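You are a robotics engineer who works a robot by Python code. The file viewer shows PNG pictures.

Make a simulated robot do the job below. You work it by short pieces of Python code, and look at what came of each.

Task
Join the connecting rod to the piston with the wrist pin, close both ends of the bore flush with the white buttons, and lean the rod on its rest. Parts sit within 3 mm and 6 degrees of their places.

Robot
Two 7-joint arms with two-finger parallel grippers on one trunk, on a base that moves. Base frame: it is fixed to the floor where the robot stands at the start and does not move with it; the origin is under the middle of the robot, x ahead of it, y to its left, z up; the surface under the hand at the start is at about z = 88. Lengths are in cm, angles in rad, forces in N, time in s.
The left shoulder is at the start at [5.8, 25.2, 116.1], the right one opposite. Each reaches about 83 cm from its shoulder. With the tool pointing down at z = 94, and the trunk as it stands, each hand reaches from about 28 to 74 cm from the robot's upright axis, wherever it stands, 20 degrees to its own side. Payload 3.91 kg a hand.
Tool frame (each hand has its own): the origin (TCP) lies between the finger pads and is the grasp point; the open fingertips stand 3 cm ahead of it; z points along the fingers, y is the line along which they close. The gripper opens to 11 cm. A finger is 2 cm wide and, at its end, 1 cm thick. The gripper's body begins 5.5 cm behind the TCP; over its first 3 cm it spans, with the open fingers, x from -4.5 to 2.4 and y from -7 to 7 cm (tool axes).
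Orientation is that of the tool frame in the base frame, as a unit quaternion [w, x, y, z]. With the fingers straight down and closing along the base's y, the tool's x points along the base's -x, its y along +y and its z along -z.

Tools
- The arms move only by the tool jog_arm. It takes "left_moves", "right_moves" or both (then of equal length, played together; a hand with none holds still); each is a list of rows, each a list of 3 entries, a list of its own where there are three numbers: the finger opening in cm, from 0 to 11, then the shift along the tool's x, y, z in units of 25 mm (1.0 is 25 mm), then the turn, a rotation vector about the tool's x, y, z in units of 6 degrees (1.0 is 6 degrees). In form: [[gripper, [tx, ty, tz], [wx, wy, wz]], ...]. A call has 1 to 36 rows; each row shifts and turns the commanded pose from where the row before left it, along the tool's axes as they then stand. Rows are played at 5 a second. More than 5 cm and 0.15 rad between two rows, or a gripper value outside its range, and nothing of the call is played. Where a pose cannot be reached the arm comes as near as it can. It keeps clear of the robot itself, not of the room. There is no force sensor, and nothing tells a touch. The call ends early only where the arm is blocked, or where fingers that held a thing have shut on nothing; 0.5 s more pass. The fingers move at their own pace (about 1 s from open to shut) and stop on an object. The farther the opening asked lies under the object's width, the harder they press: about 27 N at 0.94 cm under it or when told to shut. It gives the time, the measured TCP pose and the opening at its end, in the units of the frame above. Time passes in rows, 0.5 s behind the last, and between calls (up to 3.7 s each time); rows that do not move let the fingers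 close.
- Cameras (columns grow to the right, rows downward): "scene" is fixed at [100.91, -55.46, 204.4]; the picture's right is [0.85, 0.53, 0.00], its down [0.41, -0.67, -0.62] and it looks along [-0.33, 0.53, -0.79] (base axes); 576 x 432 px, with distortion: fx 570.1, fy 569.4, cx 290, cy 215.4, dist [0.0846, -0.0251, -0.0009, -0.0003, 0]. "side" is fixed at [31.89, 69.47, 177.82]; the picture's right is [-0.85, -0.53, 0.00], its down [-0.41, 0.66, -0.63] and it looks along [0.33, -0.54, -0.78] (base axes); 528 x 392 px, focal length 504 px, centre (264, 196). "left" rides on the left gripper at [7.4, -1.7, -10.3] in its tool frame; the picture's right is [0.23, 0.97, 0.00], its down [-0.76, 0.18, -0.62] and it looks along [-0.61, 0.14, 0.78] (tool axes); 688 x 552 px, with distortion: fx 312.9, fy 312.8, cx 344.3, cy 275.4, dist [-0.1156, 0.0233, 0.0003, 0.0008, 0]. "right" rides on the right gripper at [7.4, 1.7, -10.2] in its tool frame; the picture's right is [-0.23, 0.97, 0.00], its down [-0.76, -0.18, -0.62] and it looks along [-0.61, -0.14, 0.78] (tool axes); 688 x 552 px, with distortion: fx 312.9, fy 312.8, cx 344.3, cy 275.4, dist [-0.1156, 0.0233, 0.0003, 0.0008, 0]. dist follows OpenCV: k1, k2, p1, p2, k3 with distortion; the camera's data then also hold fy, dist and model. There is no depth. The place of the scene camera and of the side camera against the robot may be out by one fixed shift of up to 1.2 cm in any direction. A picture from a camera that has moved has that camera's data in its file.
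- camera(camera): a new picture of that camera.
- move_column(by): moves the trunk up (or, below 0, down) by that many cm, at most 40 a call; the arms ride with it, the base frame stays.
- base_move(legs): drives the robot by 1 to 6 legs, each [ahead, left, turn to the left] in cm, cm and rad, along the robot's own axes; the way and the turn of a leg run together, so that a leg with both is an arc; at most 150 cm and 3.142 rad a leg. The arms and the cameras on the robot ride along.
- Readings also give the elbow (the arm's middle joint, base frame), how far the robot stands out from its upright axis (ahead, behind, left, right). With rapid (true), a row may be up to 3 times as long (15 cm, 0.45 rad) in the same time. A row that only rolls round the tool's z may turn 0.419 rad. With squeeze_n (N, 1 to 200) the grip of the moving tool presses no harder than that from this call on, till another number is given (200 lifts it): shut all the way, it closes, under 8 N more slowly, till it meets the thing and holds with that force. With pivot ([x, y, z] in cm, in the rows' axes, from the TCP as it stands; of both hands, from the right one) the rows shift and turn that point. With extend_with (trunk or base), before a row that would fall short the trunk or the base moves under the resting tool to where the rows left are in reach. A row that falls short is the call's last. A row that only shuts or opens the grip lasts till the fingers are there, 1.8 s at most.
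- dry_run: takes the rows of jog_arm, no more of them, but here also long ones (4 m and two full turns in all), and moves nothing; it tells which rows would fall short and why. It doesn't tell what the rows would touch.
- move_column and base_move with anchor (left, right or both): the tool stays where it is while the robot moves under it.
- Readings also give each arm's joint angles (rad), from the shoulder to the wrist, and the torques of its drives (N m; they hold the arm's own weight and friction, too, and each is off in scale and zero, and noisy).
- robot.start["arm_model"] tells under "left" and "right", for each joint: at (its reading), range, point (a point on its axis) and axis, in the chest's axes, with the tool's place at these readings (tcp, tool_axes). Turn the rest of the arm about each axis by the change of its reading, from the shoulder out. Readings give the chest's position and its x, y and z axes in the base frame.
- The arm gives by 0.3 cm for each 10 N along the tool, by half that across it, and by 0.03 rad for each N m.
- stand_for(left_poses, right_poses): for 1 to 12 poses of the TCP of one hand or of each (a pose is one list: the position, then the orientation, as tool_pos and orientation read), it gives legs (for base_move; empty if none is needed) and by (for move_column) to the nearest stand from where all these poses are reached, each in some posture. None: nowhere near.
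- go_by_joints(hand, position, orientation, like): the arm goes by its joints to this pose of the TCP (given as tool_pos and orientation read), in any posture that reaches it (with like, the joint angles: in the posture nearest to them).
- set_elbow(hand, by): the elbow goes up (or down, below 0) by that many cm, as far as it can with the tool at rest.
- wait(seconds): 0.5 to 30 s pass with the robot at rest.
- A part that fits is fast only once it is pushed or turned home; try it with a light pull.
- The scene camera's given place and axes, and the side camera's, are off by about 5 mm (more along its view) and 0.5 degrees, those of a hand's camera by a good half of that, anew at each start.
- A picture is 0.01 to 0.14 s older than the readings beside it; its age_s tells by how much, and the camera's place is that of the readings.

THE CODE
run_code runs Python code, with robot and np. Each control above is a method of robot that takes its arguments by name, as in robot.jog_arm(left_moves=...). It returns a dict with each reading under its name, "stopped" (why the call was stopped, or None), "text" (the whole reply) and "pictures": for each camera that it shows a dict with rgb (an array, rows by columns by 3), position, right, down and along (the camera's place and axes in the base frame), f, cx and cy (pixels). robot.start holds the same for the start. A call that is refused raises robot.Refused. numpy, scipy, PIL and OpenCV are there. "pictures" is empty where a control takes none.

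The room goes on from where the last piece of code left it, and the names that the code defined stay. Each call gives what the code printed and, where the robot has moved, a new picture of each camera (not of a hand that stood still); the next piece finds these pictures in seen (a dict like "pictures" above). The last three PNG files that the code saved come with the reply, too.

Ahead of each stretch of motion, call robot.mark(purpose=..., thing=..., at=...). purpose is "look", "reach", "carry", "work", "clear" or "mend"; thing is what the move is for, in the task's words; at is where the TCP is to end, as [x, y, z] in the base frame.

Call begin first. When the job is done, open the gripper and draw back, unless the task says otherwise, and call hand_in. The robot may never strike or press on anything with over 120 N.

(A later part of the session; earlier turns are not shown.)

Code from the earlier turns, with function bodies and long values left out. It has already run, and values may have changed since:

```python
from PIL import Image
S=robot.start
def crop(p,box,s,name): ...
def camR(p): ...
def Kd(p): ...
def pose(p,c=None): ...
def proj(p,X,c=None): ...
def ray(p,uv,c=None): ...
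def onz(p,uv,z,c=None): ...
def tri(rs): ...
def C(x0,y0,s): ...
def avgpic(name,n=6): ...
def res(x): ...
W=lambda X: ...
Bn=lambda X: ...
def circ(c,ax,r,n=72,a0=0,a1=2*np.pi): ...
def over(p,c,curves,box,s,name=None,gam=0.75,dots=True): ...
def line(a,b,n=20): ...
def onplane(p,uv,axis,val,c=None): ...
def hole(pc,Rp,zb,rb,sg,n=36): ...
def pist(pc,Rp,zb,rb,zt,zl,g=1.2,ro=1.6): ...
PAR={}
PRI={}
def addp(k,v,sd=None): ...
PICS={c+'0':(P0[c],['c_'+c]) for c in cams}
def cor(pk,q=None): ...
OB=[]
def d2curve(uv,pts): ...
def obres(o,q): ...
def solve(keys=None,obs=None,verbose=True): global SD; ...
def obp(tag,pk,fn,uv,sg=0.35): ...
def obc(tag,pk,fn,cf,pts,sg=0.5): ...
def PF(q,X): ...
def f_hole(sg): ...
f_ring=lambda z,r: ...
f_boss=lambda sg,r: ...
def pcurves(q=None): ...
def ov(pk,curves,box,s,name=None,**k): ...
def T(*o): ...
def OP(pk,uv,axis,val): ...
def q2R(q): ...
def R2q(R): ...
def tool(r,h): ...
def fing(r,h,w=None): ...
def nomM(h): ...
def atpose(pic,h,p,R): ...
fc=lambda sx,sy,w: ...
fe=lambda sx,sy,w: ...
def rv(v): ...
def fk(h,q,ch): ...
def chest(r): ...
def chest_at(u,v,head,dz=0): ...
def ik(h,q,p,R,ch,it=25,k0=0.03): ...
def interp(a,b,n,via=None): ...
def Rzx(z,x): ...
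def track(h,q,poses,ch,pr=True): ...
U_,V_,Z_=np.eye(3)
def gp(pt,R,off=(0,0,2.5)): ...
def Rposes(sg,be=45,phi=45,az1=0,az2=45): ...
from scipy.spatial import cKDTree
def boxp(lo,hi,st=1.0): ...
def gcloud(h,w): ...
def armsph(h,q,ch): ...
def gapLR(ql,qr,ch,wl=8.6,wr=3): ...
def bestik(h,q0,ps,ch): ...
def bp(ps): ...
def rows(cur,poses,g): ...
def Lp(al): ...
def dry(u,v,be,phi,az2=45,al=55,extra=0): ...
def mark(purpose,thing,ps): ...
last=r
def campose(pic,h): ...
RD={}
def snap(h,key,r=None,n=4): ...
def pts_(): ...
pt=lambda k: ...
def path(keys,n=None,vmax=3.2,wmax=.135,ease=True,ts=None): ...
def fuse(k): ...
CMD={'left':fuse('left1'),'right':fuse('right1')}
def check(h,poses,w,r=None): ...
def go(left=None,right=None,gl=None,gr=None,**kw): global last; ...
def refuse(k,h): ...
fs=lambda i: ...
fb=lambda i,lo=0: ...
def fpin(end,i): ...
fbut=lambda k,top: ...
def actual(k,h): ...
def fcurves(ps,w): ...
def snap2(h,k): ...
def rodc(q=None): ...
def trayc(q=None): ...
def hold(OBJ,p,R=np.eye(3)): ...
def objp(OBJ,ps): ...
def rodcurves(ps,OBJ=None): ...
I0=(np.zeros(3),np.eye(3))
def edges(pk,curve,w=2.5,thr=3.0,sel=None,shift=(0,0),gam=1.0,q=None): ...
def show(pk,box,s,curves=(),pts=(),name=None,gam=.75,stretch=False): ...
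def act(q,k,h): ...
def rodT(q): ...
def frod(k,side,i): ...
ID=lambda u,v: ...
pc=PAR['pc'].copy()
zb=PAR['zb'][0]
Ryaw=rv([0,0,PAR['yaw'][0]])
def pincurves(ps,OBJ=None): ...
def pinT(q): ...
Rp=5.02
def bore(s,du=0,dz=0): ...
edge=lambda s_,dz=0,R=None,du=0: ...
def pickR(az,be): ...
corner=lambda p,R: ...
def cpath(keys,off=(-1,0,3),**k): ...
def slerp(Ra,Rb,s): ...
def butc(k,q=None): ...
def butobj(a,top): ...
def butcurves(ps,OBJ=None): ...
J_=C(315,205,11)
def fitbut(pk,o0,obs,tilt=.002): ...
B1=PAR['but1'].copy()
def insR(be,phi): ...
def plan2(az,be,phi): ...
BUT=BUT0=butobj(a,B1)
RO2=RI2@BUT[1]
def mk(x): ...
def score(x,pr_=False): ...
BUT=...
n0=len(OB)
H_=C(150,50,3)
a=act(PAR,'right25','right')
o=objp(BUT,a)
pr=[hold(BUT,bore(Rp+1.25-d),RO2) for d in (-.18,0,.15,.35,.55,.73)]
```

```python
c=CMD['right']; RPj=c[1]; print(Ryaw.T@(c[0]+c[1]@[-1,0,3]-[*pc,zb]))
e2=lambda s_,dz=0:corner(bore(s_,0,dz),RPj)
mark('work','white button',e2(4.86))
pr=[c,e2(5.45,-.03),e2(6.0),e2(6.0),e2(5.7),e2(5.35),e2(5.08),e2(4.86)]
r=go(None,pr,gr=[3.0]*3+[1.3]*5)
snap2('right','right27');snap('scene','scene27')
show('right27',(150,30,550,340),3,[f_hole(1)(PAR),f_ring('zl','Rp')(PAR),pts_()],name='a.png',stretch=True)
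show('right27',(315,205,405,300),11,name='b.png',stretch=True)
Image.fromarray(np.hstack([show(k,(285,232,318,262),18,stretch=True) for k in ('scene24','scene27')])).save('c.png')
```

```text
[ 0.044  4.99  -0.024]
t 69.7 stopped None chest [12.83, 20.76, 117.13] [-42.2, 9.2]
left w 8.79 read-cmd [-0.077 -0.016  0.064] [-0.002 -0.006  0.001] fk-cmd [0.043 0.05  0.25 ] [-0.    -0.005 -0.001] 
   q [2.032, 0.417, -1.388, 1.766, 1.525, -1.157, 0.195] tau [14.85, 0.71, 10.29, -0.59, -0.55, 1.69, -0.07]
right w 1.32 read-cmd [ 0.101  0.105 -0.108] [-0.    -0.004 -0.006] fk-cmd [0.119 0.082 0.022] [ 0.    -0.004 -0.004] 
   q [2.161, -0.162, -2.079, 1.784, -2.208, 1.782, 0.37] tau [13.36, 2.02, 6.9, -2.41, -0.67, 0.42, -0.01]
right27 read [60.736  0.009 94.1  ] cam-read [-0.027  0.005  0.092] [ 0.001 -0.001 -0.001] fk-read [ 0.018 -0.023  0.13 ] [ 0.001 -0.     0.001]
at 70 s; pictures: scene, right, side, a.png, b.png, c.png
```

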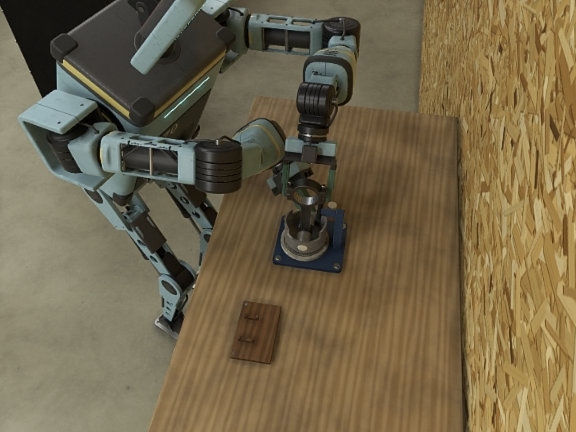

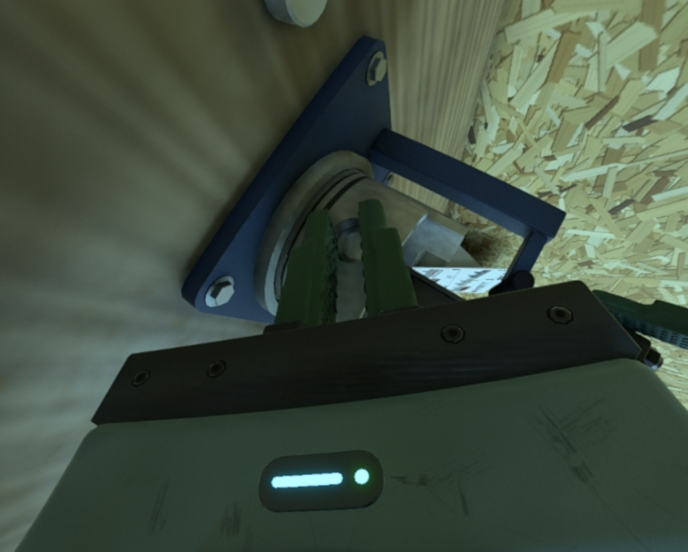

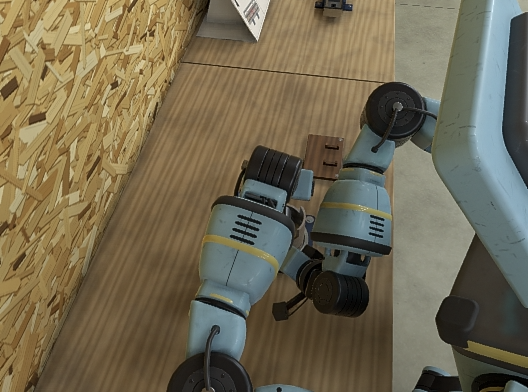

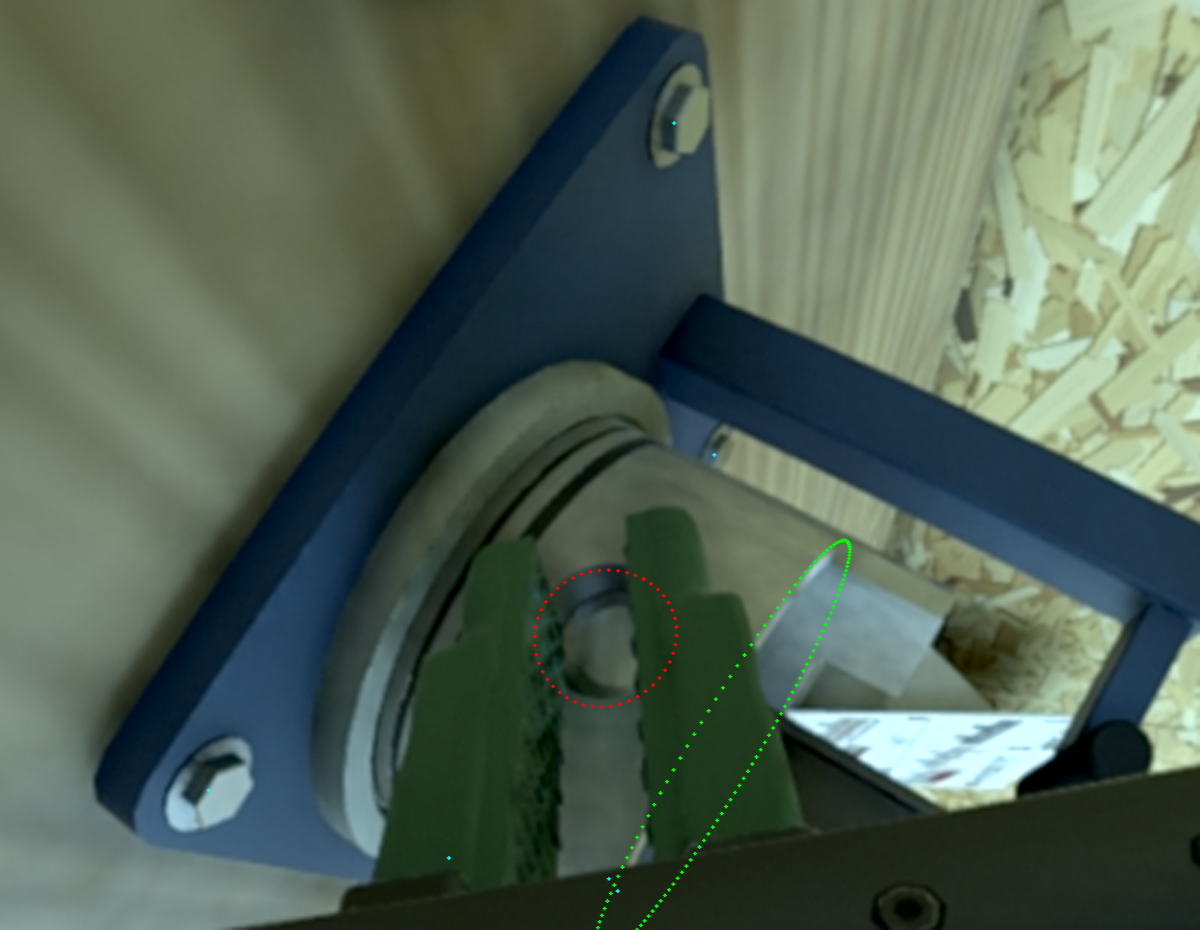

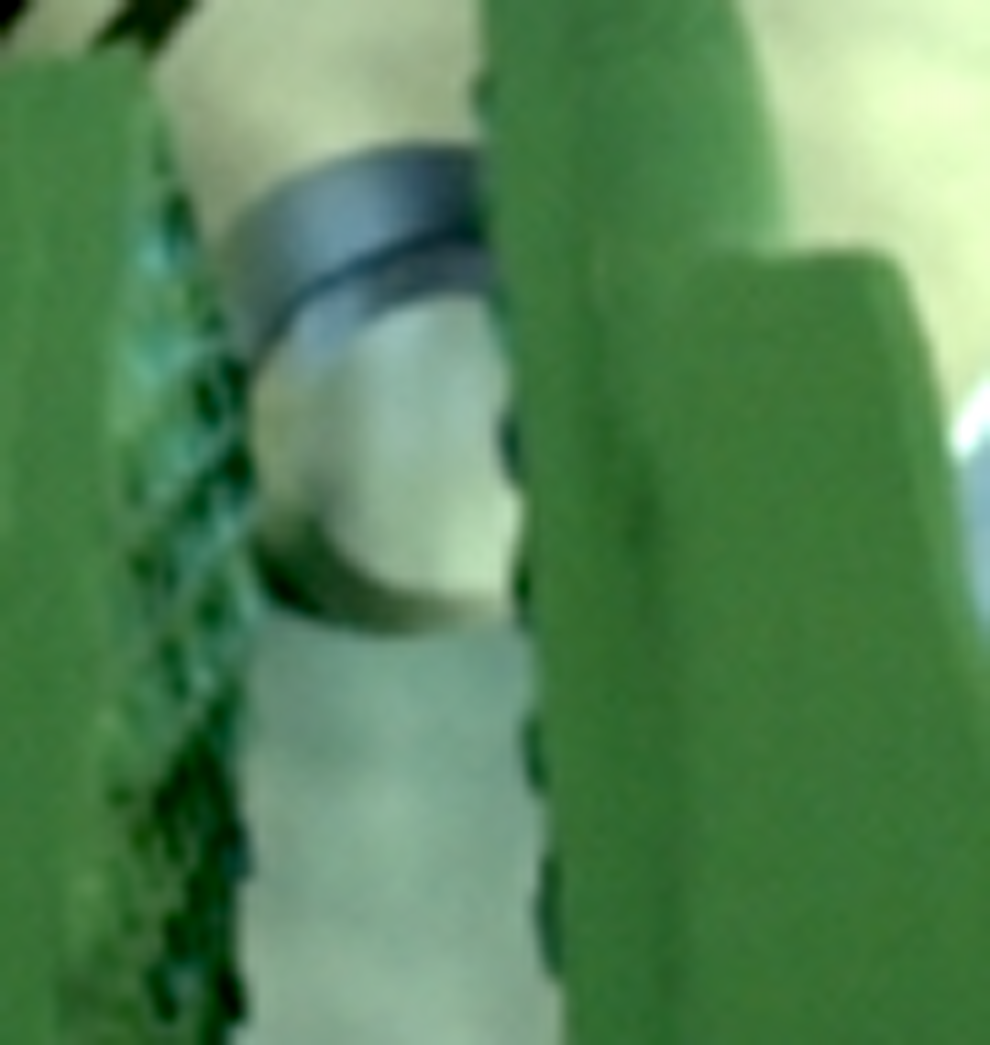

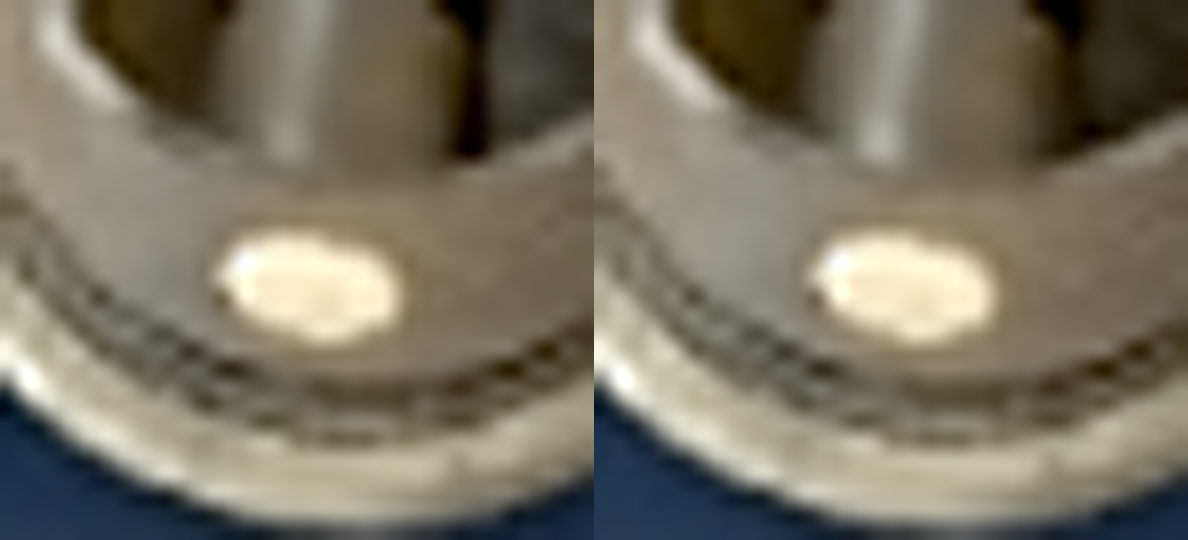

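```python
snap('side','side27'); snap2('left','left27')
show('scene27',(310,185,360,235),16,name='a.png')
show('right27',(245,0,345,50),10,name='b.png',stretch=True)
print(OP('scene27',(333,205),2,89.3), OP('right27',(300,5),2,89.3))
# how deep was it when released?
n0=len(OB); H_=C(150,30,3)
obp('b_fp','right26',pt('b_fp'),H_(678,123),1.0);obp('b_np','right26',pt('b_np'),H_(211,789),1.0)
solve(['n_right26'],OB[n0:]); a=act(PAR,'right26','right'); o=objp(BUT,a); print('outer face at release',Ryaw.T@(o[0]-[*pc,zb]))
n0=len(OB)
obp('b_fp','right27',pt('b_fp'),H_(678,116),1.0);obp('b_np','right27',pt('b_np'),H_(209,784),1.0)
obc('hole+','right27',f_hole(1),J_,[(235,230),(300,172),(400,143),(465,145),(280,610),(370,636),(450,630)],.35)
solve(['n_right27'],OB[n0:]); print([obres(o,PAR).round(1) for o in OB[n0:]]); a=act(PAR,'right27','right'); print('corner now',Ryaw.T@(a[0]+a[1]@[-1,0,3]-[*pc,zb]))
addp('ps',3.8,1)
solve(['ps'],[('p','right27',lambda q:circ(bore(q['ps'][0],0,-.02),V_,.72,49),np.array([J_(*p) for p in [(360,330),(450,292),(315,500),(360,570),(450,598)]]),.5,'c')]);PAR.pop('ps');PRI.pop('ps')
Image.fromarray(np.clip(PICS['left27'][0]['rgb'],0,255).astype(np.uint8)).save('c.png')
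```

```text
left27 read [ 61.971  -5.905 108.22 ] cam-read [-0.016 -0.175  0.081] [-0.001  0.003 -0.001] fk-read [0.12  0.066 0.186] [ 0.002  0.001 -0.002]
[67.49   5.068 89.3  ] [66.746  5.003 89.3  ]
rms 0.4780511282403442
n_right26 [-0.024  0.083  0.072  0.001  0.     0.001] +- [0.047 0.05  0.068 0.002 0.002 0.002]
outer face at release [ 0.018  5.575 -0.018]
rms 0.7650768268806312
n_right27 [-0.075  0.094  0.     0.001  0.001  0.   ] +- [0.026 0.032 0.057 0.002 0.    0.002]
[array([0.1, 0.4]), array([ 1.4, -0.1]), array([ 0.7,  0.1,  0.1,  0.1, -0.2,  0.3,  0.7])]
corner now [-0.042  4.944 -0.047]
rms 0.856869587534876
ps [4.062] +- [0.061]
at 70 s; pictures: a.png, b.png, c.png
```

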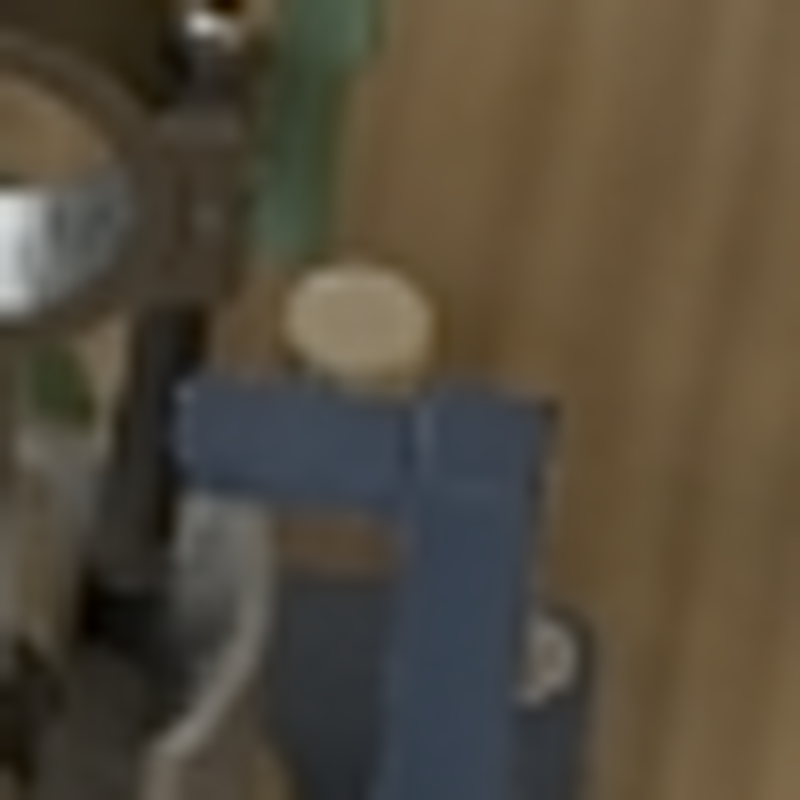

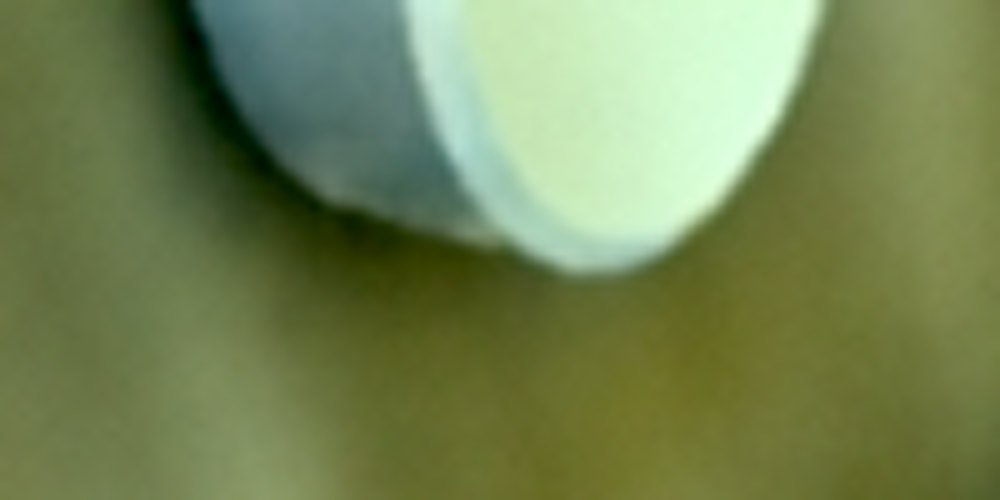

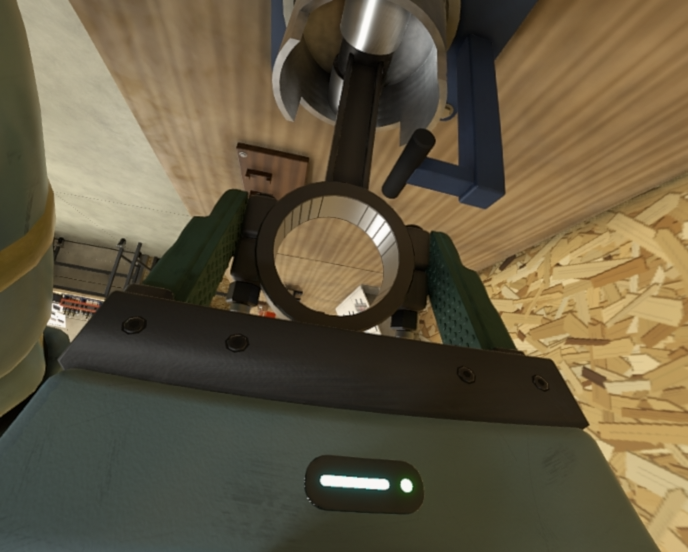

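```python
addp('but3',[67.3,5.1,89.29],[1,1,.06]); K_=C(245,0,10); n0=len(OB)
obp('but3','scene27',pt('but3'),(310+358/16,185+320/16),.4)
obc('b3t','right27',fbut('but3',1),K_,[(408,20),(425,120),(470,210),(530,260),(590,275),(650,260)],.7)
obc('b3tt','right27',fbut('but3',2),K_,[(465,40),(490,140),(540,215),(740,180),(790,100),(820,25)],.7)
obc('b3b','right27',fbut('but3',0),K_,[(195,15),(230,100),(300,185)],1.)
solve(['but3'],OB[n0:]); print([obres(o,PAR).round(1) for o in OB[n0:]]); N3=n0
B3=PAR['but3'].copy(); c=CMD['right']; ch=chest(last)
for az in (-25,-12,0):
    Ra=pickR(az,52)
    k=[c,e2(6.6,.1),corner([64.2,2.6,93.3],slerp(RPj,Ra,.4)),corner([66.8,4.7,92.2],slerp(RPj,Ra,.88)),corner(B3+[0,0,1.3],Ra)]
    pr=cpath(k,ts=[0,2,7,13,16],wmax=.134); full=pr+[corner(B3-[0,0,.38],Ra)]
    print(az,len(pr)); check('right',full[3:],3.6); q=last['right_joint angles']; gs=[]
    for ps in full: q,e=ik('right',q,*ps,ch); gs.append(gapLR(last['left_joint angles'],q,ch))
    print(np.min(gs,0),robot.dry_run(right_moves=rows(c,full+full[-2::-1]+[c] if 2*len(full)<=36 else full+full[-2::-3]+[c],3.6))['text'])
```

```text
rms 0.37913995729912914
but3 [67.293  5.054 89.285] +- [0.038 0.042 0.043]
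[array([-0.1, -0. ]), array([-0. ,  0.6,  0.6, -0. , -0.4, -0.3]), array([-0.3,  0.2,  0.2,  0. ,  0.3,  0.5]), array([-0.2, -0.3, -0.4])]
-25 24
right umax 69.6 zmin 88.9 jmarg 0.18 fixture 1.9 [ 2.01 -0.13 -1.98  1.67 -2.46  1.53  2.06]
[0.066 0.065] every row is in reach
-12 22
right umax 69.1 zmin 88.9 jmarg 0.19 fixture 2.1 [ 1.97 -0.   -1.94  1.78 -2.6   1.4   1.89]
[0.1   0.151] every row is in reach
0 21
right umax 68.5 zmin 88.9 jmarg 0.15 fixture 1.9 [ 1.9   0.13 -1.88  1.85 -2.71  1.26  1.68]
[0.1   0.113] every row is in reach
at 70 s; pictures: scene, side
```

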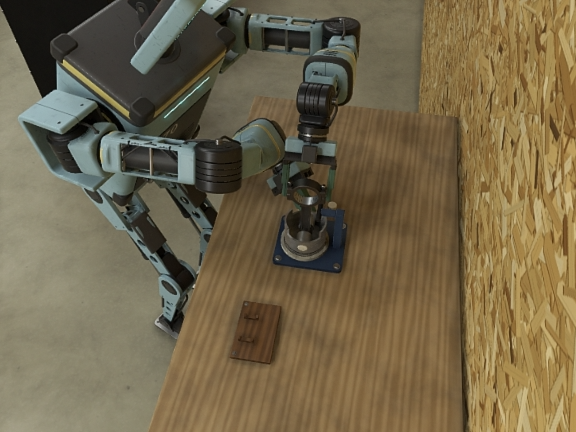

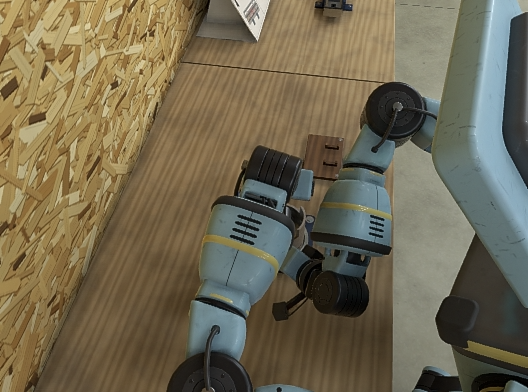

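```python
def cambox(h,hw=1.5,back=3.0,front=0.1):
    t,M=nomM(h); return boxp([-hw,-hw,-back],[hw,hw,front],.75)@M+t
def edgesonly(X,h):
    t,M=nomM(h); Y=(X-t)@M.T; lo,hi=Y.min(0),Y.max(0); return X[((np.abs(Y-lo)<1e-4)|(np.abs(Y-hi)<1e-4)).sum(1)>=2]
def camview(pk,h,ps):
    X=edgesonly(cambox(h),h)@ps[1].T+ps[0]; uv=proj(PICS[pk][0],W(X.mean(0)),cor(pk)).astype(int)
    return show(pk,(uv[0]-25,uv[1]-25,uv[0]+25,uv[1]+25),9,[X])
Image.fromarray(np.vstack([np.hstack([camview('side0','right',tool(S,'right')),camview('side27','right',RD['right27']['pose']),camview('side14','right',RD['right14']['pose'])]),np.hstack([camview('scene0','left',tool(S,'left')),camview('side21','right',RD['right21']['pose']),camview('scene9','right',RD['right9']['pose'])])])).save('a.png')
```

```text
Traceback (most recent call last):
  File "code63", line 9, in <module>
    Image.fromarray(np.vstack([np.hstack([camview('side0','right',tool(S,'right')),camview('side27','right',RD['right27']['pose']),camview('side14','right',RD['right14']['pose'])]),np.hstack([camview('scene0','left',tool(S,'left')),camview('side21','right',RD['right21']['pose']),camview('scene9','right',RD['right9']['pose'])])])).save('a.png')
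                    ~~~~~~~~~^^^^^^^^^^^^^^^^^^^^^^^^^^^^^^^^^^^^^^^^^^^^^^^^^^^^^^^^^^^^^^^^^^^^^^^^^^^^^^^^^^^^^^^^^^^^^^^^^^^^^^^^^^^^^^^^^^^^^^^^^^^^^^^^^^^^^^^^^^^^^^^^^^^^^^^^^^^^^^^^^^^^^^^^^^^^^^^^^^^^^^^^^^^^^^^^^^^^^^^^^^^^^^^^^^^^^^^^^^^^^^^^^^^^^^^^^^^^^^^^^^^^^^^^^^^^^^^^^^^^^^^^^^^^^^^^^^^^^^^^^^^^^^^^^^^^^^^^^^^^^
ValueError: all the input array dimensions except for the concatenation axis must match exactly, but along dimension 1, the array at index 0 has size 1269 and the array at index 1 has size 1350
at 70 s; pictures: none, as the robot has not moved
```

```python
Image.fromarray(np.vstack([np.hstack([camview('side0','left',tool(S,'left')),camview('side27','right',RD['right27']['pose']),camview('side14','right',RD['right14']['pose'])]),np.hstack([camview('scene0','left',tool(S,'left')),camview('side21','right',RD['right21']['pose']),camview('scene9','right',RD['right9']['pose'])])])).save('a.png')
```

```text
at 70 s; pictures: a.png
```

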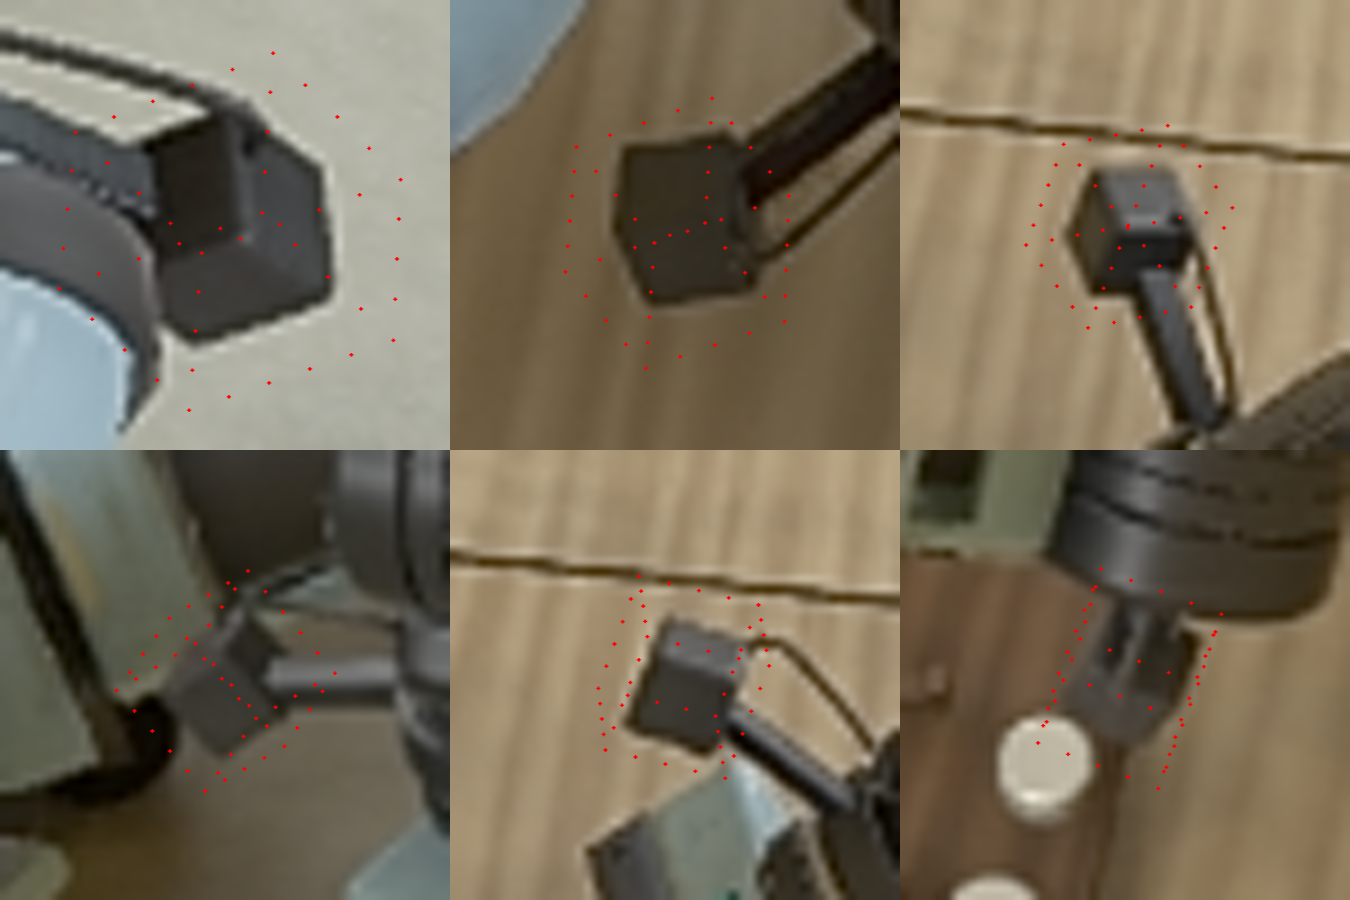

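```python
def gcloud(h,w):
    t,M=nomM(h); cb=cambox(h,1.1,2.7,-.2)
    c=[boxp([-2.4,-5.8,-12],[2.4,5.8,-5.5]),boxp([-4.5,-2,-11],[-2.4,2,-6]),boxp([-1.5,-w/2-2,-7],[1.5,w/2+2,-4.5]),cb,line(cb.mean(0),[3,0,-13],6),line(t-3.6*M[2],[3,0,-15],6),boxp([-3.5,-3.5,-15],[3.5,3.5,-12],2)]
    for s_ in (1,-1):
        a,b=sorted([s_*w/2,s_*(w/2+1)]); c.append(boxp([-1,a,1],[1,b,3])); a,b=sorted([s_*w/2,s_*(w/2+1.5)]); c.append(boxp([-1,a,-5],[1,b,1]))
    return np.vstack(c)
def armsph(h,q,ch):
    p,R,pts,ax=fk(h,q,ch)
    c=np.r_[line(pts[1],pts[3],7)[2:],line(pts[3],pts[5],7)]; r=np.r_[[5.5]*5,[5.5,5,4.5,5.5,6.2,5.8,5.2]]
    return p,R,c,r
for az in (-25,-12,0):
    Ra=pickR(az,52)
    k=[c,e2(6.6,0),corner([62.8,2.6,92.3],slerp(RPj,Ra,.36)),corner([65.6,4.6,91.0],slerp(RPj,Ra,.86)),corner(B3+[0,0,.9],Ra)]
    pr=cpath(k,ts=[0,2,7,13,16],wmax=.134); full=pr+[corner(B3-[0,0,.38],Ra)]
    print(az,len(pr)); check('right',full[3:],3.6); q=last['right_joint angles']; gs=[]
    for ps in full: q,e=ik('right',q,*ps,ch); gs.append([*gapLR(last['left_joint angles'],q,ch),cKDTree(fbut('but3',2)(PAR)).query(gcloud('right',3.6)@ps[1].T+ps[0])[0].min()])
    print(np.round(gs,1).T)
```

```text
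-25 22
right umax 69.6 zmin 88.9 jmarg 0.17 fixture 2.1 [ 2.   -0.13 -1.97  1.66 -2.47  1.53  2.05]
[[6.4 6.4 6.4 6.4 6.4 6.4 6.4 6.3 6.1 5.6 5.3 5.3 4.4 3.6 3.  2.5 2.3 2.2 2.3 2.6 3.  3.2 4.4]
 [3.1 3.1 3.1 3.2 3.1 3.1 2.9 2.8 2.7 2.6 2.5 2.4 2.4 2.3 2.3 2.2 2.2 2.1 2.  1.9 1.9 1.8 2. ]
 [7.1 6.7 6.3 6.  5.5 4.9 4.3 3.8 3.4 3.  2.7 2.5 2.4 2.2 2.  1.7 1.5 1.4 1.2 1.2 1.1 1.2 0.8]]
-12 21
right umax 69.1 zmin 88.9 jmarg 0.18 fixture 2.2 [ 1.97 -0.   -1.94  1.78 -2.61  1.4   1.89]
[[6.4 6.4 6.4 6.4 6.3 6.1 6.1 5.9 5.4 4.9 4.7 4.2 3.3 2.6 2.1 1.8 1.9 2.4 3.1 3.7 4.  5. ]
 [3.1 3.1 3.1 3.1 3.1 3.  2.8 2.7 2.7 2.5 2.3 2.1 1.9 1.9 1.8 1.8 1.8 1.8 1.8 1.8 1.8 2.3]
 [7.1 6.7 6.2 5.9 5.4 4.8 4.3 3.8 3.5 3.2 3.  2.8 2.7 2.4 2.1 1.8 1.5 1.4 1.2 1.2 1.2 0.8]]
0 20
right umax 68.5 zmin 88.9 jmarg 0.15 fixture 1.9 [ 1.9   0.13 -1.88  1.85 -2.71  1.26  1.68]
[[6.4 6.4 6.4 6.3 6.1 5.9 5.7 5.3 4.8 4.3 4.1 3.1 2.3 1.7 1.5 2.1 2.9 3.7 4.3 4.6 5.7]
 [3.1 3.1 3.1 3.1 3.1 2.9 2.8 2.6 2.2 1.9 1.8 1.8 1.8 1.9 2.1 2.3 2.5 2.4 2.4 2.4 2.5]
 [7.1 6.6 6.2 5.9 5.3 4.7 4.2 3.8 3.5 3.3 3.2 3.  2.7 2.4 2.  1.7 1.5 1.3 1.2 1.2 0.8]]
at 70 s; pictures: none, as the robot has not moved
```

```python
RB3=Ra=pickR(-16,52)
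k=[c,e2(6.6,0),corner([62.8,2.6,92.3],slerp(RPj,Ra,.36)),corner([65.6,4.6,91.0],slerp(RPj,Ra,.86)),corner(B3+[0,0,.9],Ra)]
pr=cpath(k,ts=[0,2,7,13,16],wmax=.134); OUT3=pr
t=robot.dry_run(right_moves=rows(c,pr+[corner(B3-[0,0,.38],Ra)],3.6))['text']; print(t)
if 'every row' in t:
    mark('mend','white button',corner(B3-[0,0,.38],Ra))
    r=go(None,pr,gr=[1.3]*3+[3.6]*(len(pr)-3))
    snap2('right','right28');snap('scene','scene28')
    show('right28',(255,180,475,340),5,[fbut('but3',1)(PAR),fbut('but3',0)(PAR)],name='a.png')
    show('scene28',(310,180,360,230),16,fcurves(RD['right28']['pose'],3.7),name='b.png');
```

```text
every row is in reach
t 74.4 stopped None chest [12.85, 20.77, 117.05] [-42.2, 9.2]
left w 8.79 read-cmd [-0.064 -0.01   0.054] [-0.001 -0.003 -0.   ] fk-cmd [0.055 0.032 0.225] [-0.002 -0.004 -0.002] 
   q [2.033, 0.417, -1.386, 1.766, 1.525, -1.157, 0.195] tau [15.63, 0.78, 10.23, -0.53, -0.51, 1.52, -0.01]
right w 3.59 read-cmd [ 0.171 -0.028 -0.08 ] [ 0.004 -0.006 -0.002] fk-cmd [0.195 0.043 0.083] [ 0.002 -0.008 -0.002] 
   q [1.847, 0.009, -1.787, 1.761, -2.669, 1.545, 1.787] tau [14.41, -2.02, 9.04, 0.58, -0.95, -0.06, -0.09]
right28 read [65.783  5.508 92.74 ] cam-read [-0.098  0.069  0.162] [ 0.     0.001 -0.001] fk-read [0.024 0.07  0.163] [-0.001 -0.002 -0.   ]
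at 74 s; pictures: scene, right, side, a.png, b.png
```

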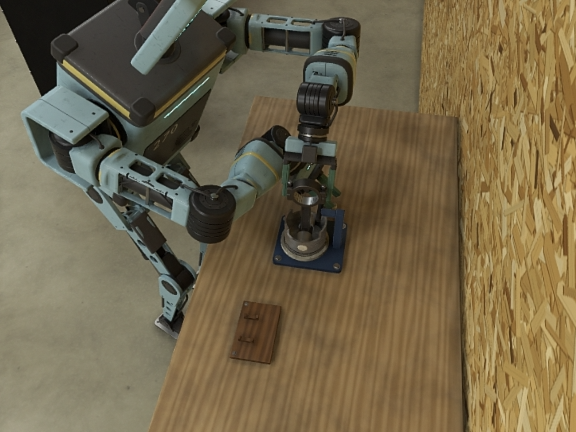

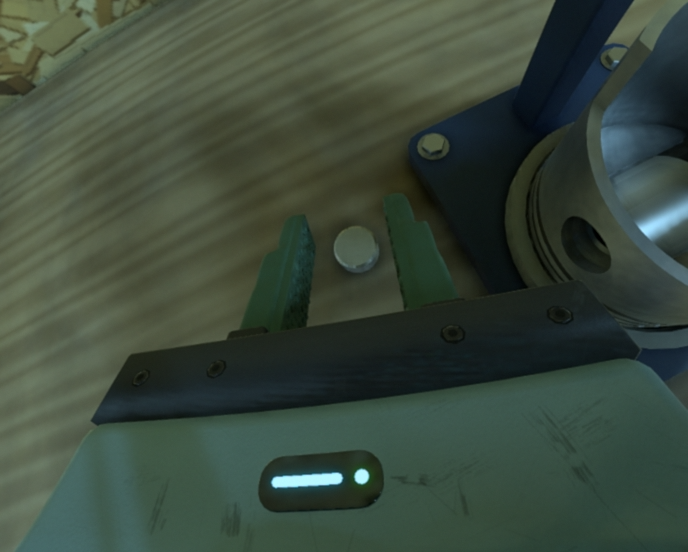

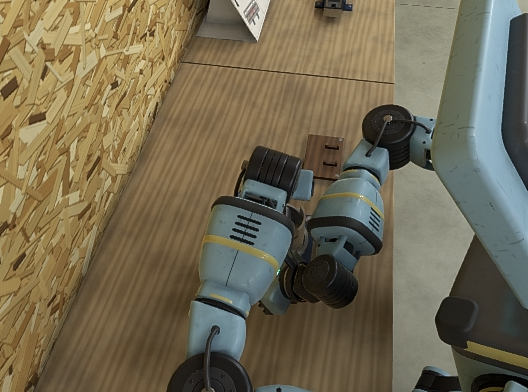

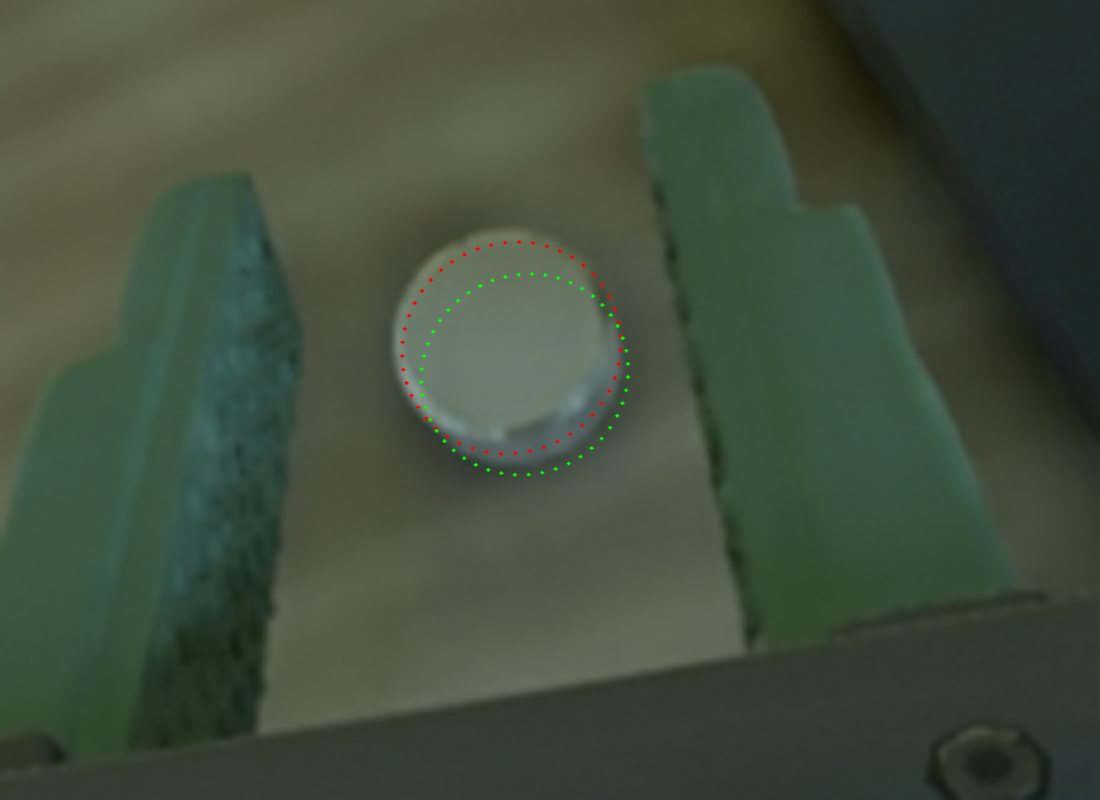

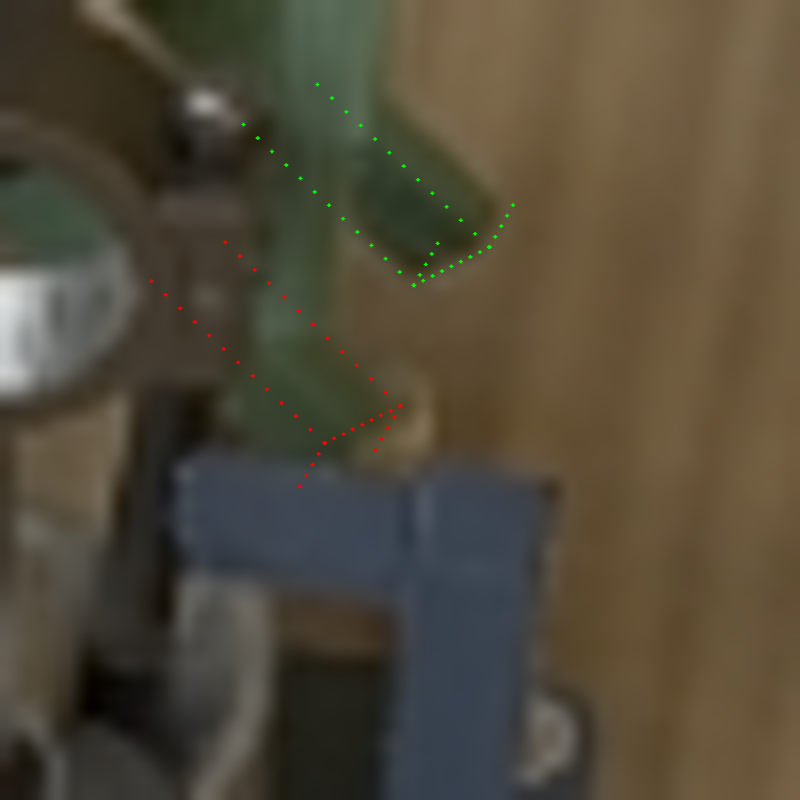

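```python
show('right28',(400,30,688,320),4,[pts_(),f_hole(1)(PAR),f_ring('zl','Rp')(PAR),f_ring('zl','Ri')(PAR)],name='a.png',gam=.6)
def butrel(k,a,top,sh):
    o0=butobj(a,top); PAR['br'][0]=1.19; cv=butcurves(I0,o0); uv=proj(PICS[k+'T'][0],W(cv[1].mean(0)),cor(k+'T'))+sh
    e1=edges(k+'T',cv[1],sel=lambda p:(p[1]<uv[1]-8 and p[0]<uv[0]+8) or p[0]<uv[0]-18,shift=sh,thr=1.5)
    e2=edges(k+'T',cv[2],sel=lambda p:p[1]>uv[1]+8 and p[0]>uv[0]-8,shift=sh,thr=1.5)
    addp('buth',np.zeros(3),1.0); bt=lambda q:(o0[0]+o0[1]@q['buth'],o0[1])
    tmp=[('b',k+'T',(lambda q,i=i:butcurves(I0,bt(q))[i]),p,.3,'c') for i,p in [(1,e1),(2,e2)]]
    solve(['buth'],tmp,verbose=False); o=bt(PAR); print(k,len(e1),len(e2),'corner in button axes',o[1].T@(np.array([-1,0,3])-o[0]),'model',o0[1].T@(np.array([-1,0,3])-o0[0]),SD['buth']); return o
butrel('right21',act(PAR,'right21','right'),B1,(0,0));butrel('right22',act(PAR,'right22','right'),B1,(0,0));butrel('right28',act(PAR,'right28','right'),B3,(-1,-2.2));
```

```text
right21 19 15 corner in button axes [-0.058 -1.45   0.116] model [-0.045 -1.364  0.087] [0.007 0.042 0.014]
right22 21 15 corner in button axes [0.105 0.435 0.05 ] model [0.101 0.523 0.008] [0.009 0.042 0.016]
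right28 20 15 corner in button axes [-0.008 -1.05   0.031] model [ 0.067 -0.938 -0.149] [0.007 0.039 0.013]
at 74 s; pictures: a.png
```

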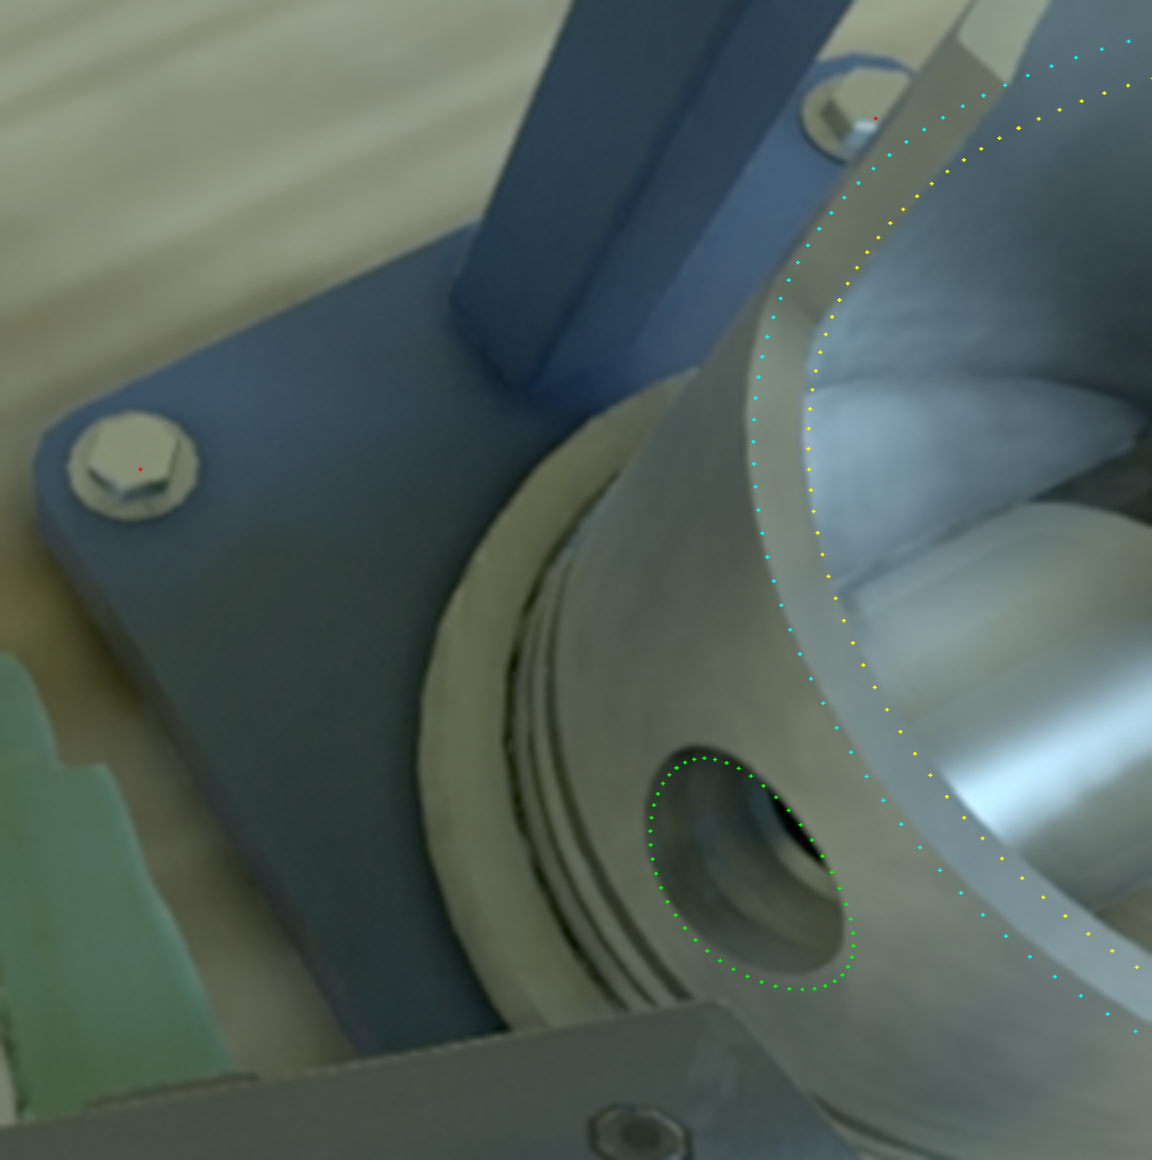

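```python
n0=len(OB); H_=C(400,30,4)
obp('b_fp','right28',pt('b_fp'),H_(133,464),.6)
obc('hole+','right28',f_hole(1),H_,[(643,810),(662,760),(700,745),(760,772),(820,850),(843,920),(830,960),(790,973),(720,940),(665,880)],.6)
e=edges('right28',fbut('but3',1)(PAR),sel=lambda p:(p[1]<240 and p[0]<364) or p[0]<338,shift=(-1,-2.2),thr=1.5);obc('b3','right28',fbut('but3',1),ID,e,1.0)
e=edges('right28',fbut('but3',0)(PAR),sel=lambda p:p[1]>256 and p[0]>348,shift=(-1,-2.2),thr=1.5);obc('b3','right28',fbut('but3',0),ID,e,1.0)
solve(['n_right28','but3'],OB[N3:]); B3=PAR['but3'].copy()
a=act(PAR,'right28','right'); print(a[0]-CMD['right'][0],a[0]+a[1]@[-1,0,3]-B3)
CMD['right']=a
pr=[corner(B3+[-.03,0,d],RB3) for d in (.6,.15,-.22,-.41)]
r=go(None,pr)
snap2('right','right29')
o=butrel('right29',CMD['right'],B3,(0,0))
show('right29T',(300,185,405,290),8,butcurves(I0,o)[1:],name='a.png');
```

```text
rms 0.6570876043153817
n_right28 [ 0.033  0.137 -0.037 -0.    -0.001 -0.002] +- [0.037 0.032 0.028 0.002 0.002 0.002]
but3 [67.297  5.08  89.295] +- [0.022 0.024 0.026]
[0.004 0.037 0.027] [0.015 0.011 0.925]
t 75.4 stopped None chest [12.86, 20.76, 117.05] [-42.2, 9.2]
left w 8.79 read-cmd [-0.068 -0.019  0.054] [-0.002 -0.006  0.001] fk-cmd [0.07  0.052 0.208] [ 0.    -0.005 -0.001] 
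   q [2.033, 0.417, -1.386, 1.766, 1.525, -1.159, 0.195] tau [15.31, 0.56, 10.42, -0.64, -0.46, 1.59, -0.05]
right w 3.59 read-cmd [ 0.145 -0.13  -0.12 ] [-0.     0.007  0.005] fk-cmd [ 0.232 -0.069 -0.006] [-0.001  0.006  0.005] 
   q [1.827, 0.009, -1.803, 1.744, -2.679, 1.524, 1.782] tau [14.05, -2.67, 8.79, 0.23, -0.93, -0.02, -0.03]
right29 read [65.731  5.432 91.4  ] cam-read [ 0.084  0.112 -0.151] [ 0.002  0.001 -0.001] fk-read [0.087 0.061 0.114] [-0. -0. -0.]
right29 21 15 corner in button axes [-0.034  0.314 -0.02 ] model [-0.008  0.41   0.029] [0.011 0.047 0.018]
at 75 s; pictures: scene, right, side, a.png
```

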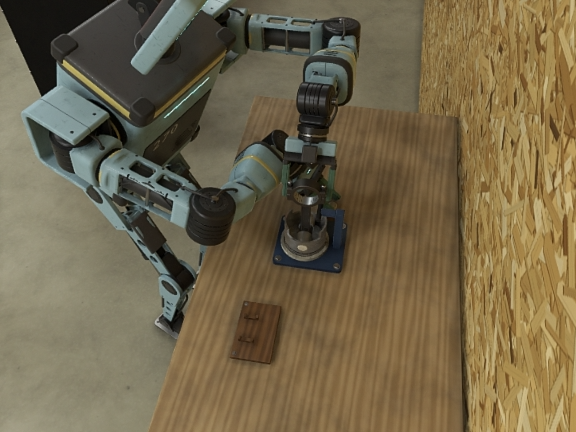

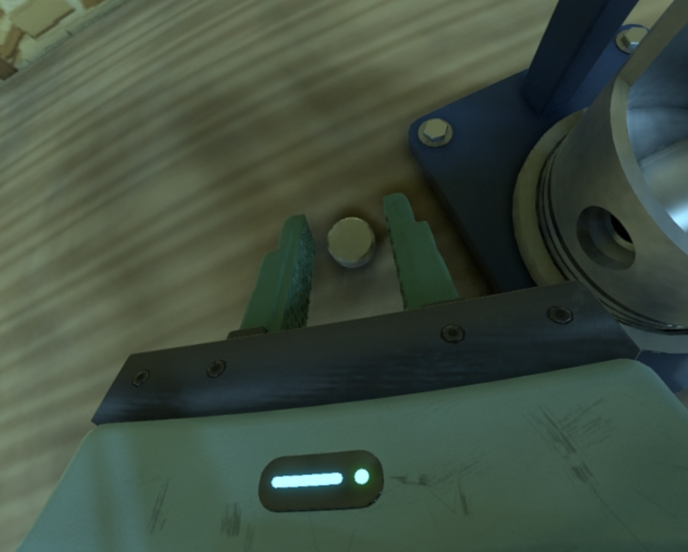

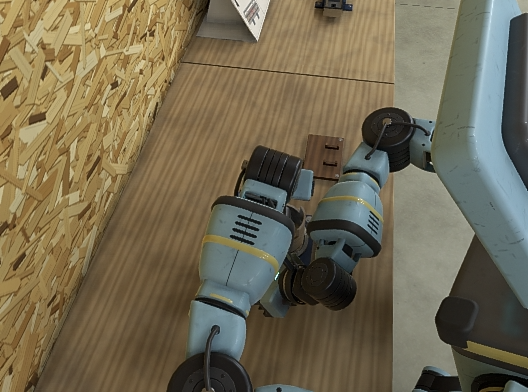

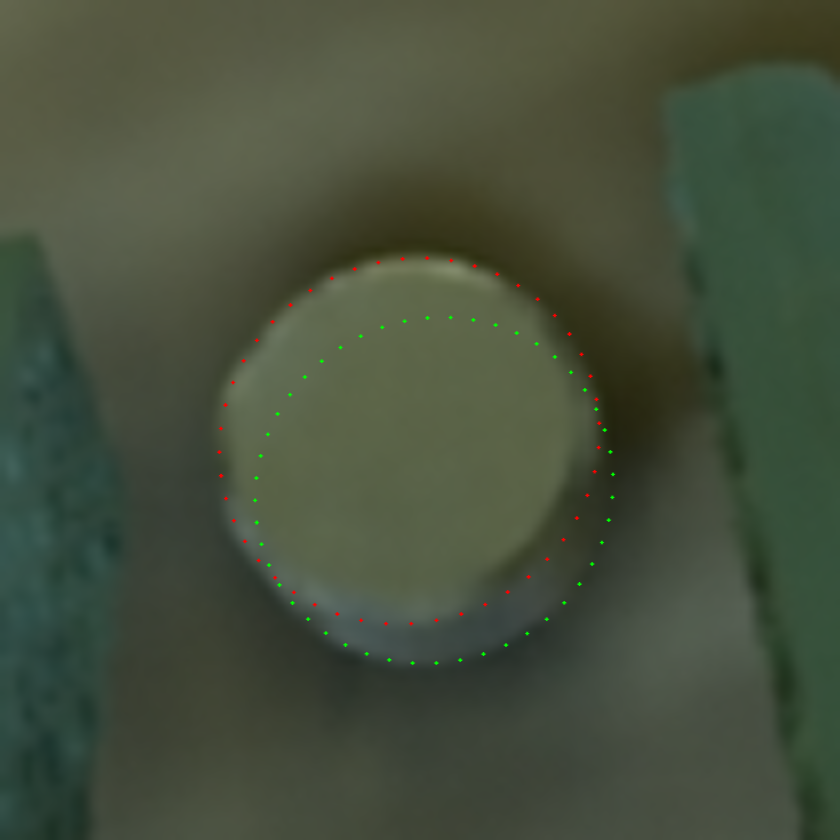

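```python
BUT0=(o[0]-o[1][:,1]*.05,o[1]); BUT=BUT0
r=go(None,[CMD['right']],gr=0,squeeze_n=14)
snap2('right','right30')
a_=show('right29T',(310,195,395,285),7,butcurves(I0,o)[1:]);b_=show('right30T',(310,195,395,285),7,butcurves(I0,o)[1:])
Image.fromarray(np.hstack([a_,b_])).save('a.png')
```

```text
t 76.6 stopped None chest [12.85, 20.76, 117.05] [-42.2, 9.2]
left w 8.79 read-cmd [-0.068 -0.019  0.054] [-0.001 -0.006 -0.001] fk-cmd [0.06  0.056 0.208] [ 0.    -0.005 -0.001] 
   q [2.033, 0.417, -1.386, 1.766, 1.525, -1.159, 0.195] tau [15.19, 0.53, 10.4, -0.81, -0.41, 1.57, -0.06]
right w 2.25 read-cmd [ 0.132 -0.082 -0.14 ] [-0.     0.007  0.005] fk-cmd [ 0.195  0.041 -0.006] [-0.001  0.005  0.007] 
   q [1.826, 0.007, -1.803, 1.744, -2.681, 1.525, 1.782] tau [14.03, -2.95, 8.75, 0.32, -0.81, 0.02, -0.1]
right30 read [65.718  5.481 91.38 ] cam-read [ 0.085  0.116 -0.141] [ 0.002  0.001 -0.001] fk-read [0.063 0.123 0.134] [-0.001 -0.001  0.001]
at 77 s; pictures: scene, right, side, a.png
```

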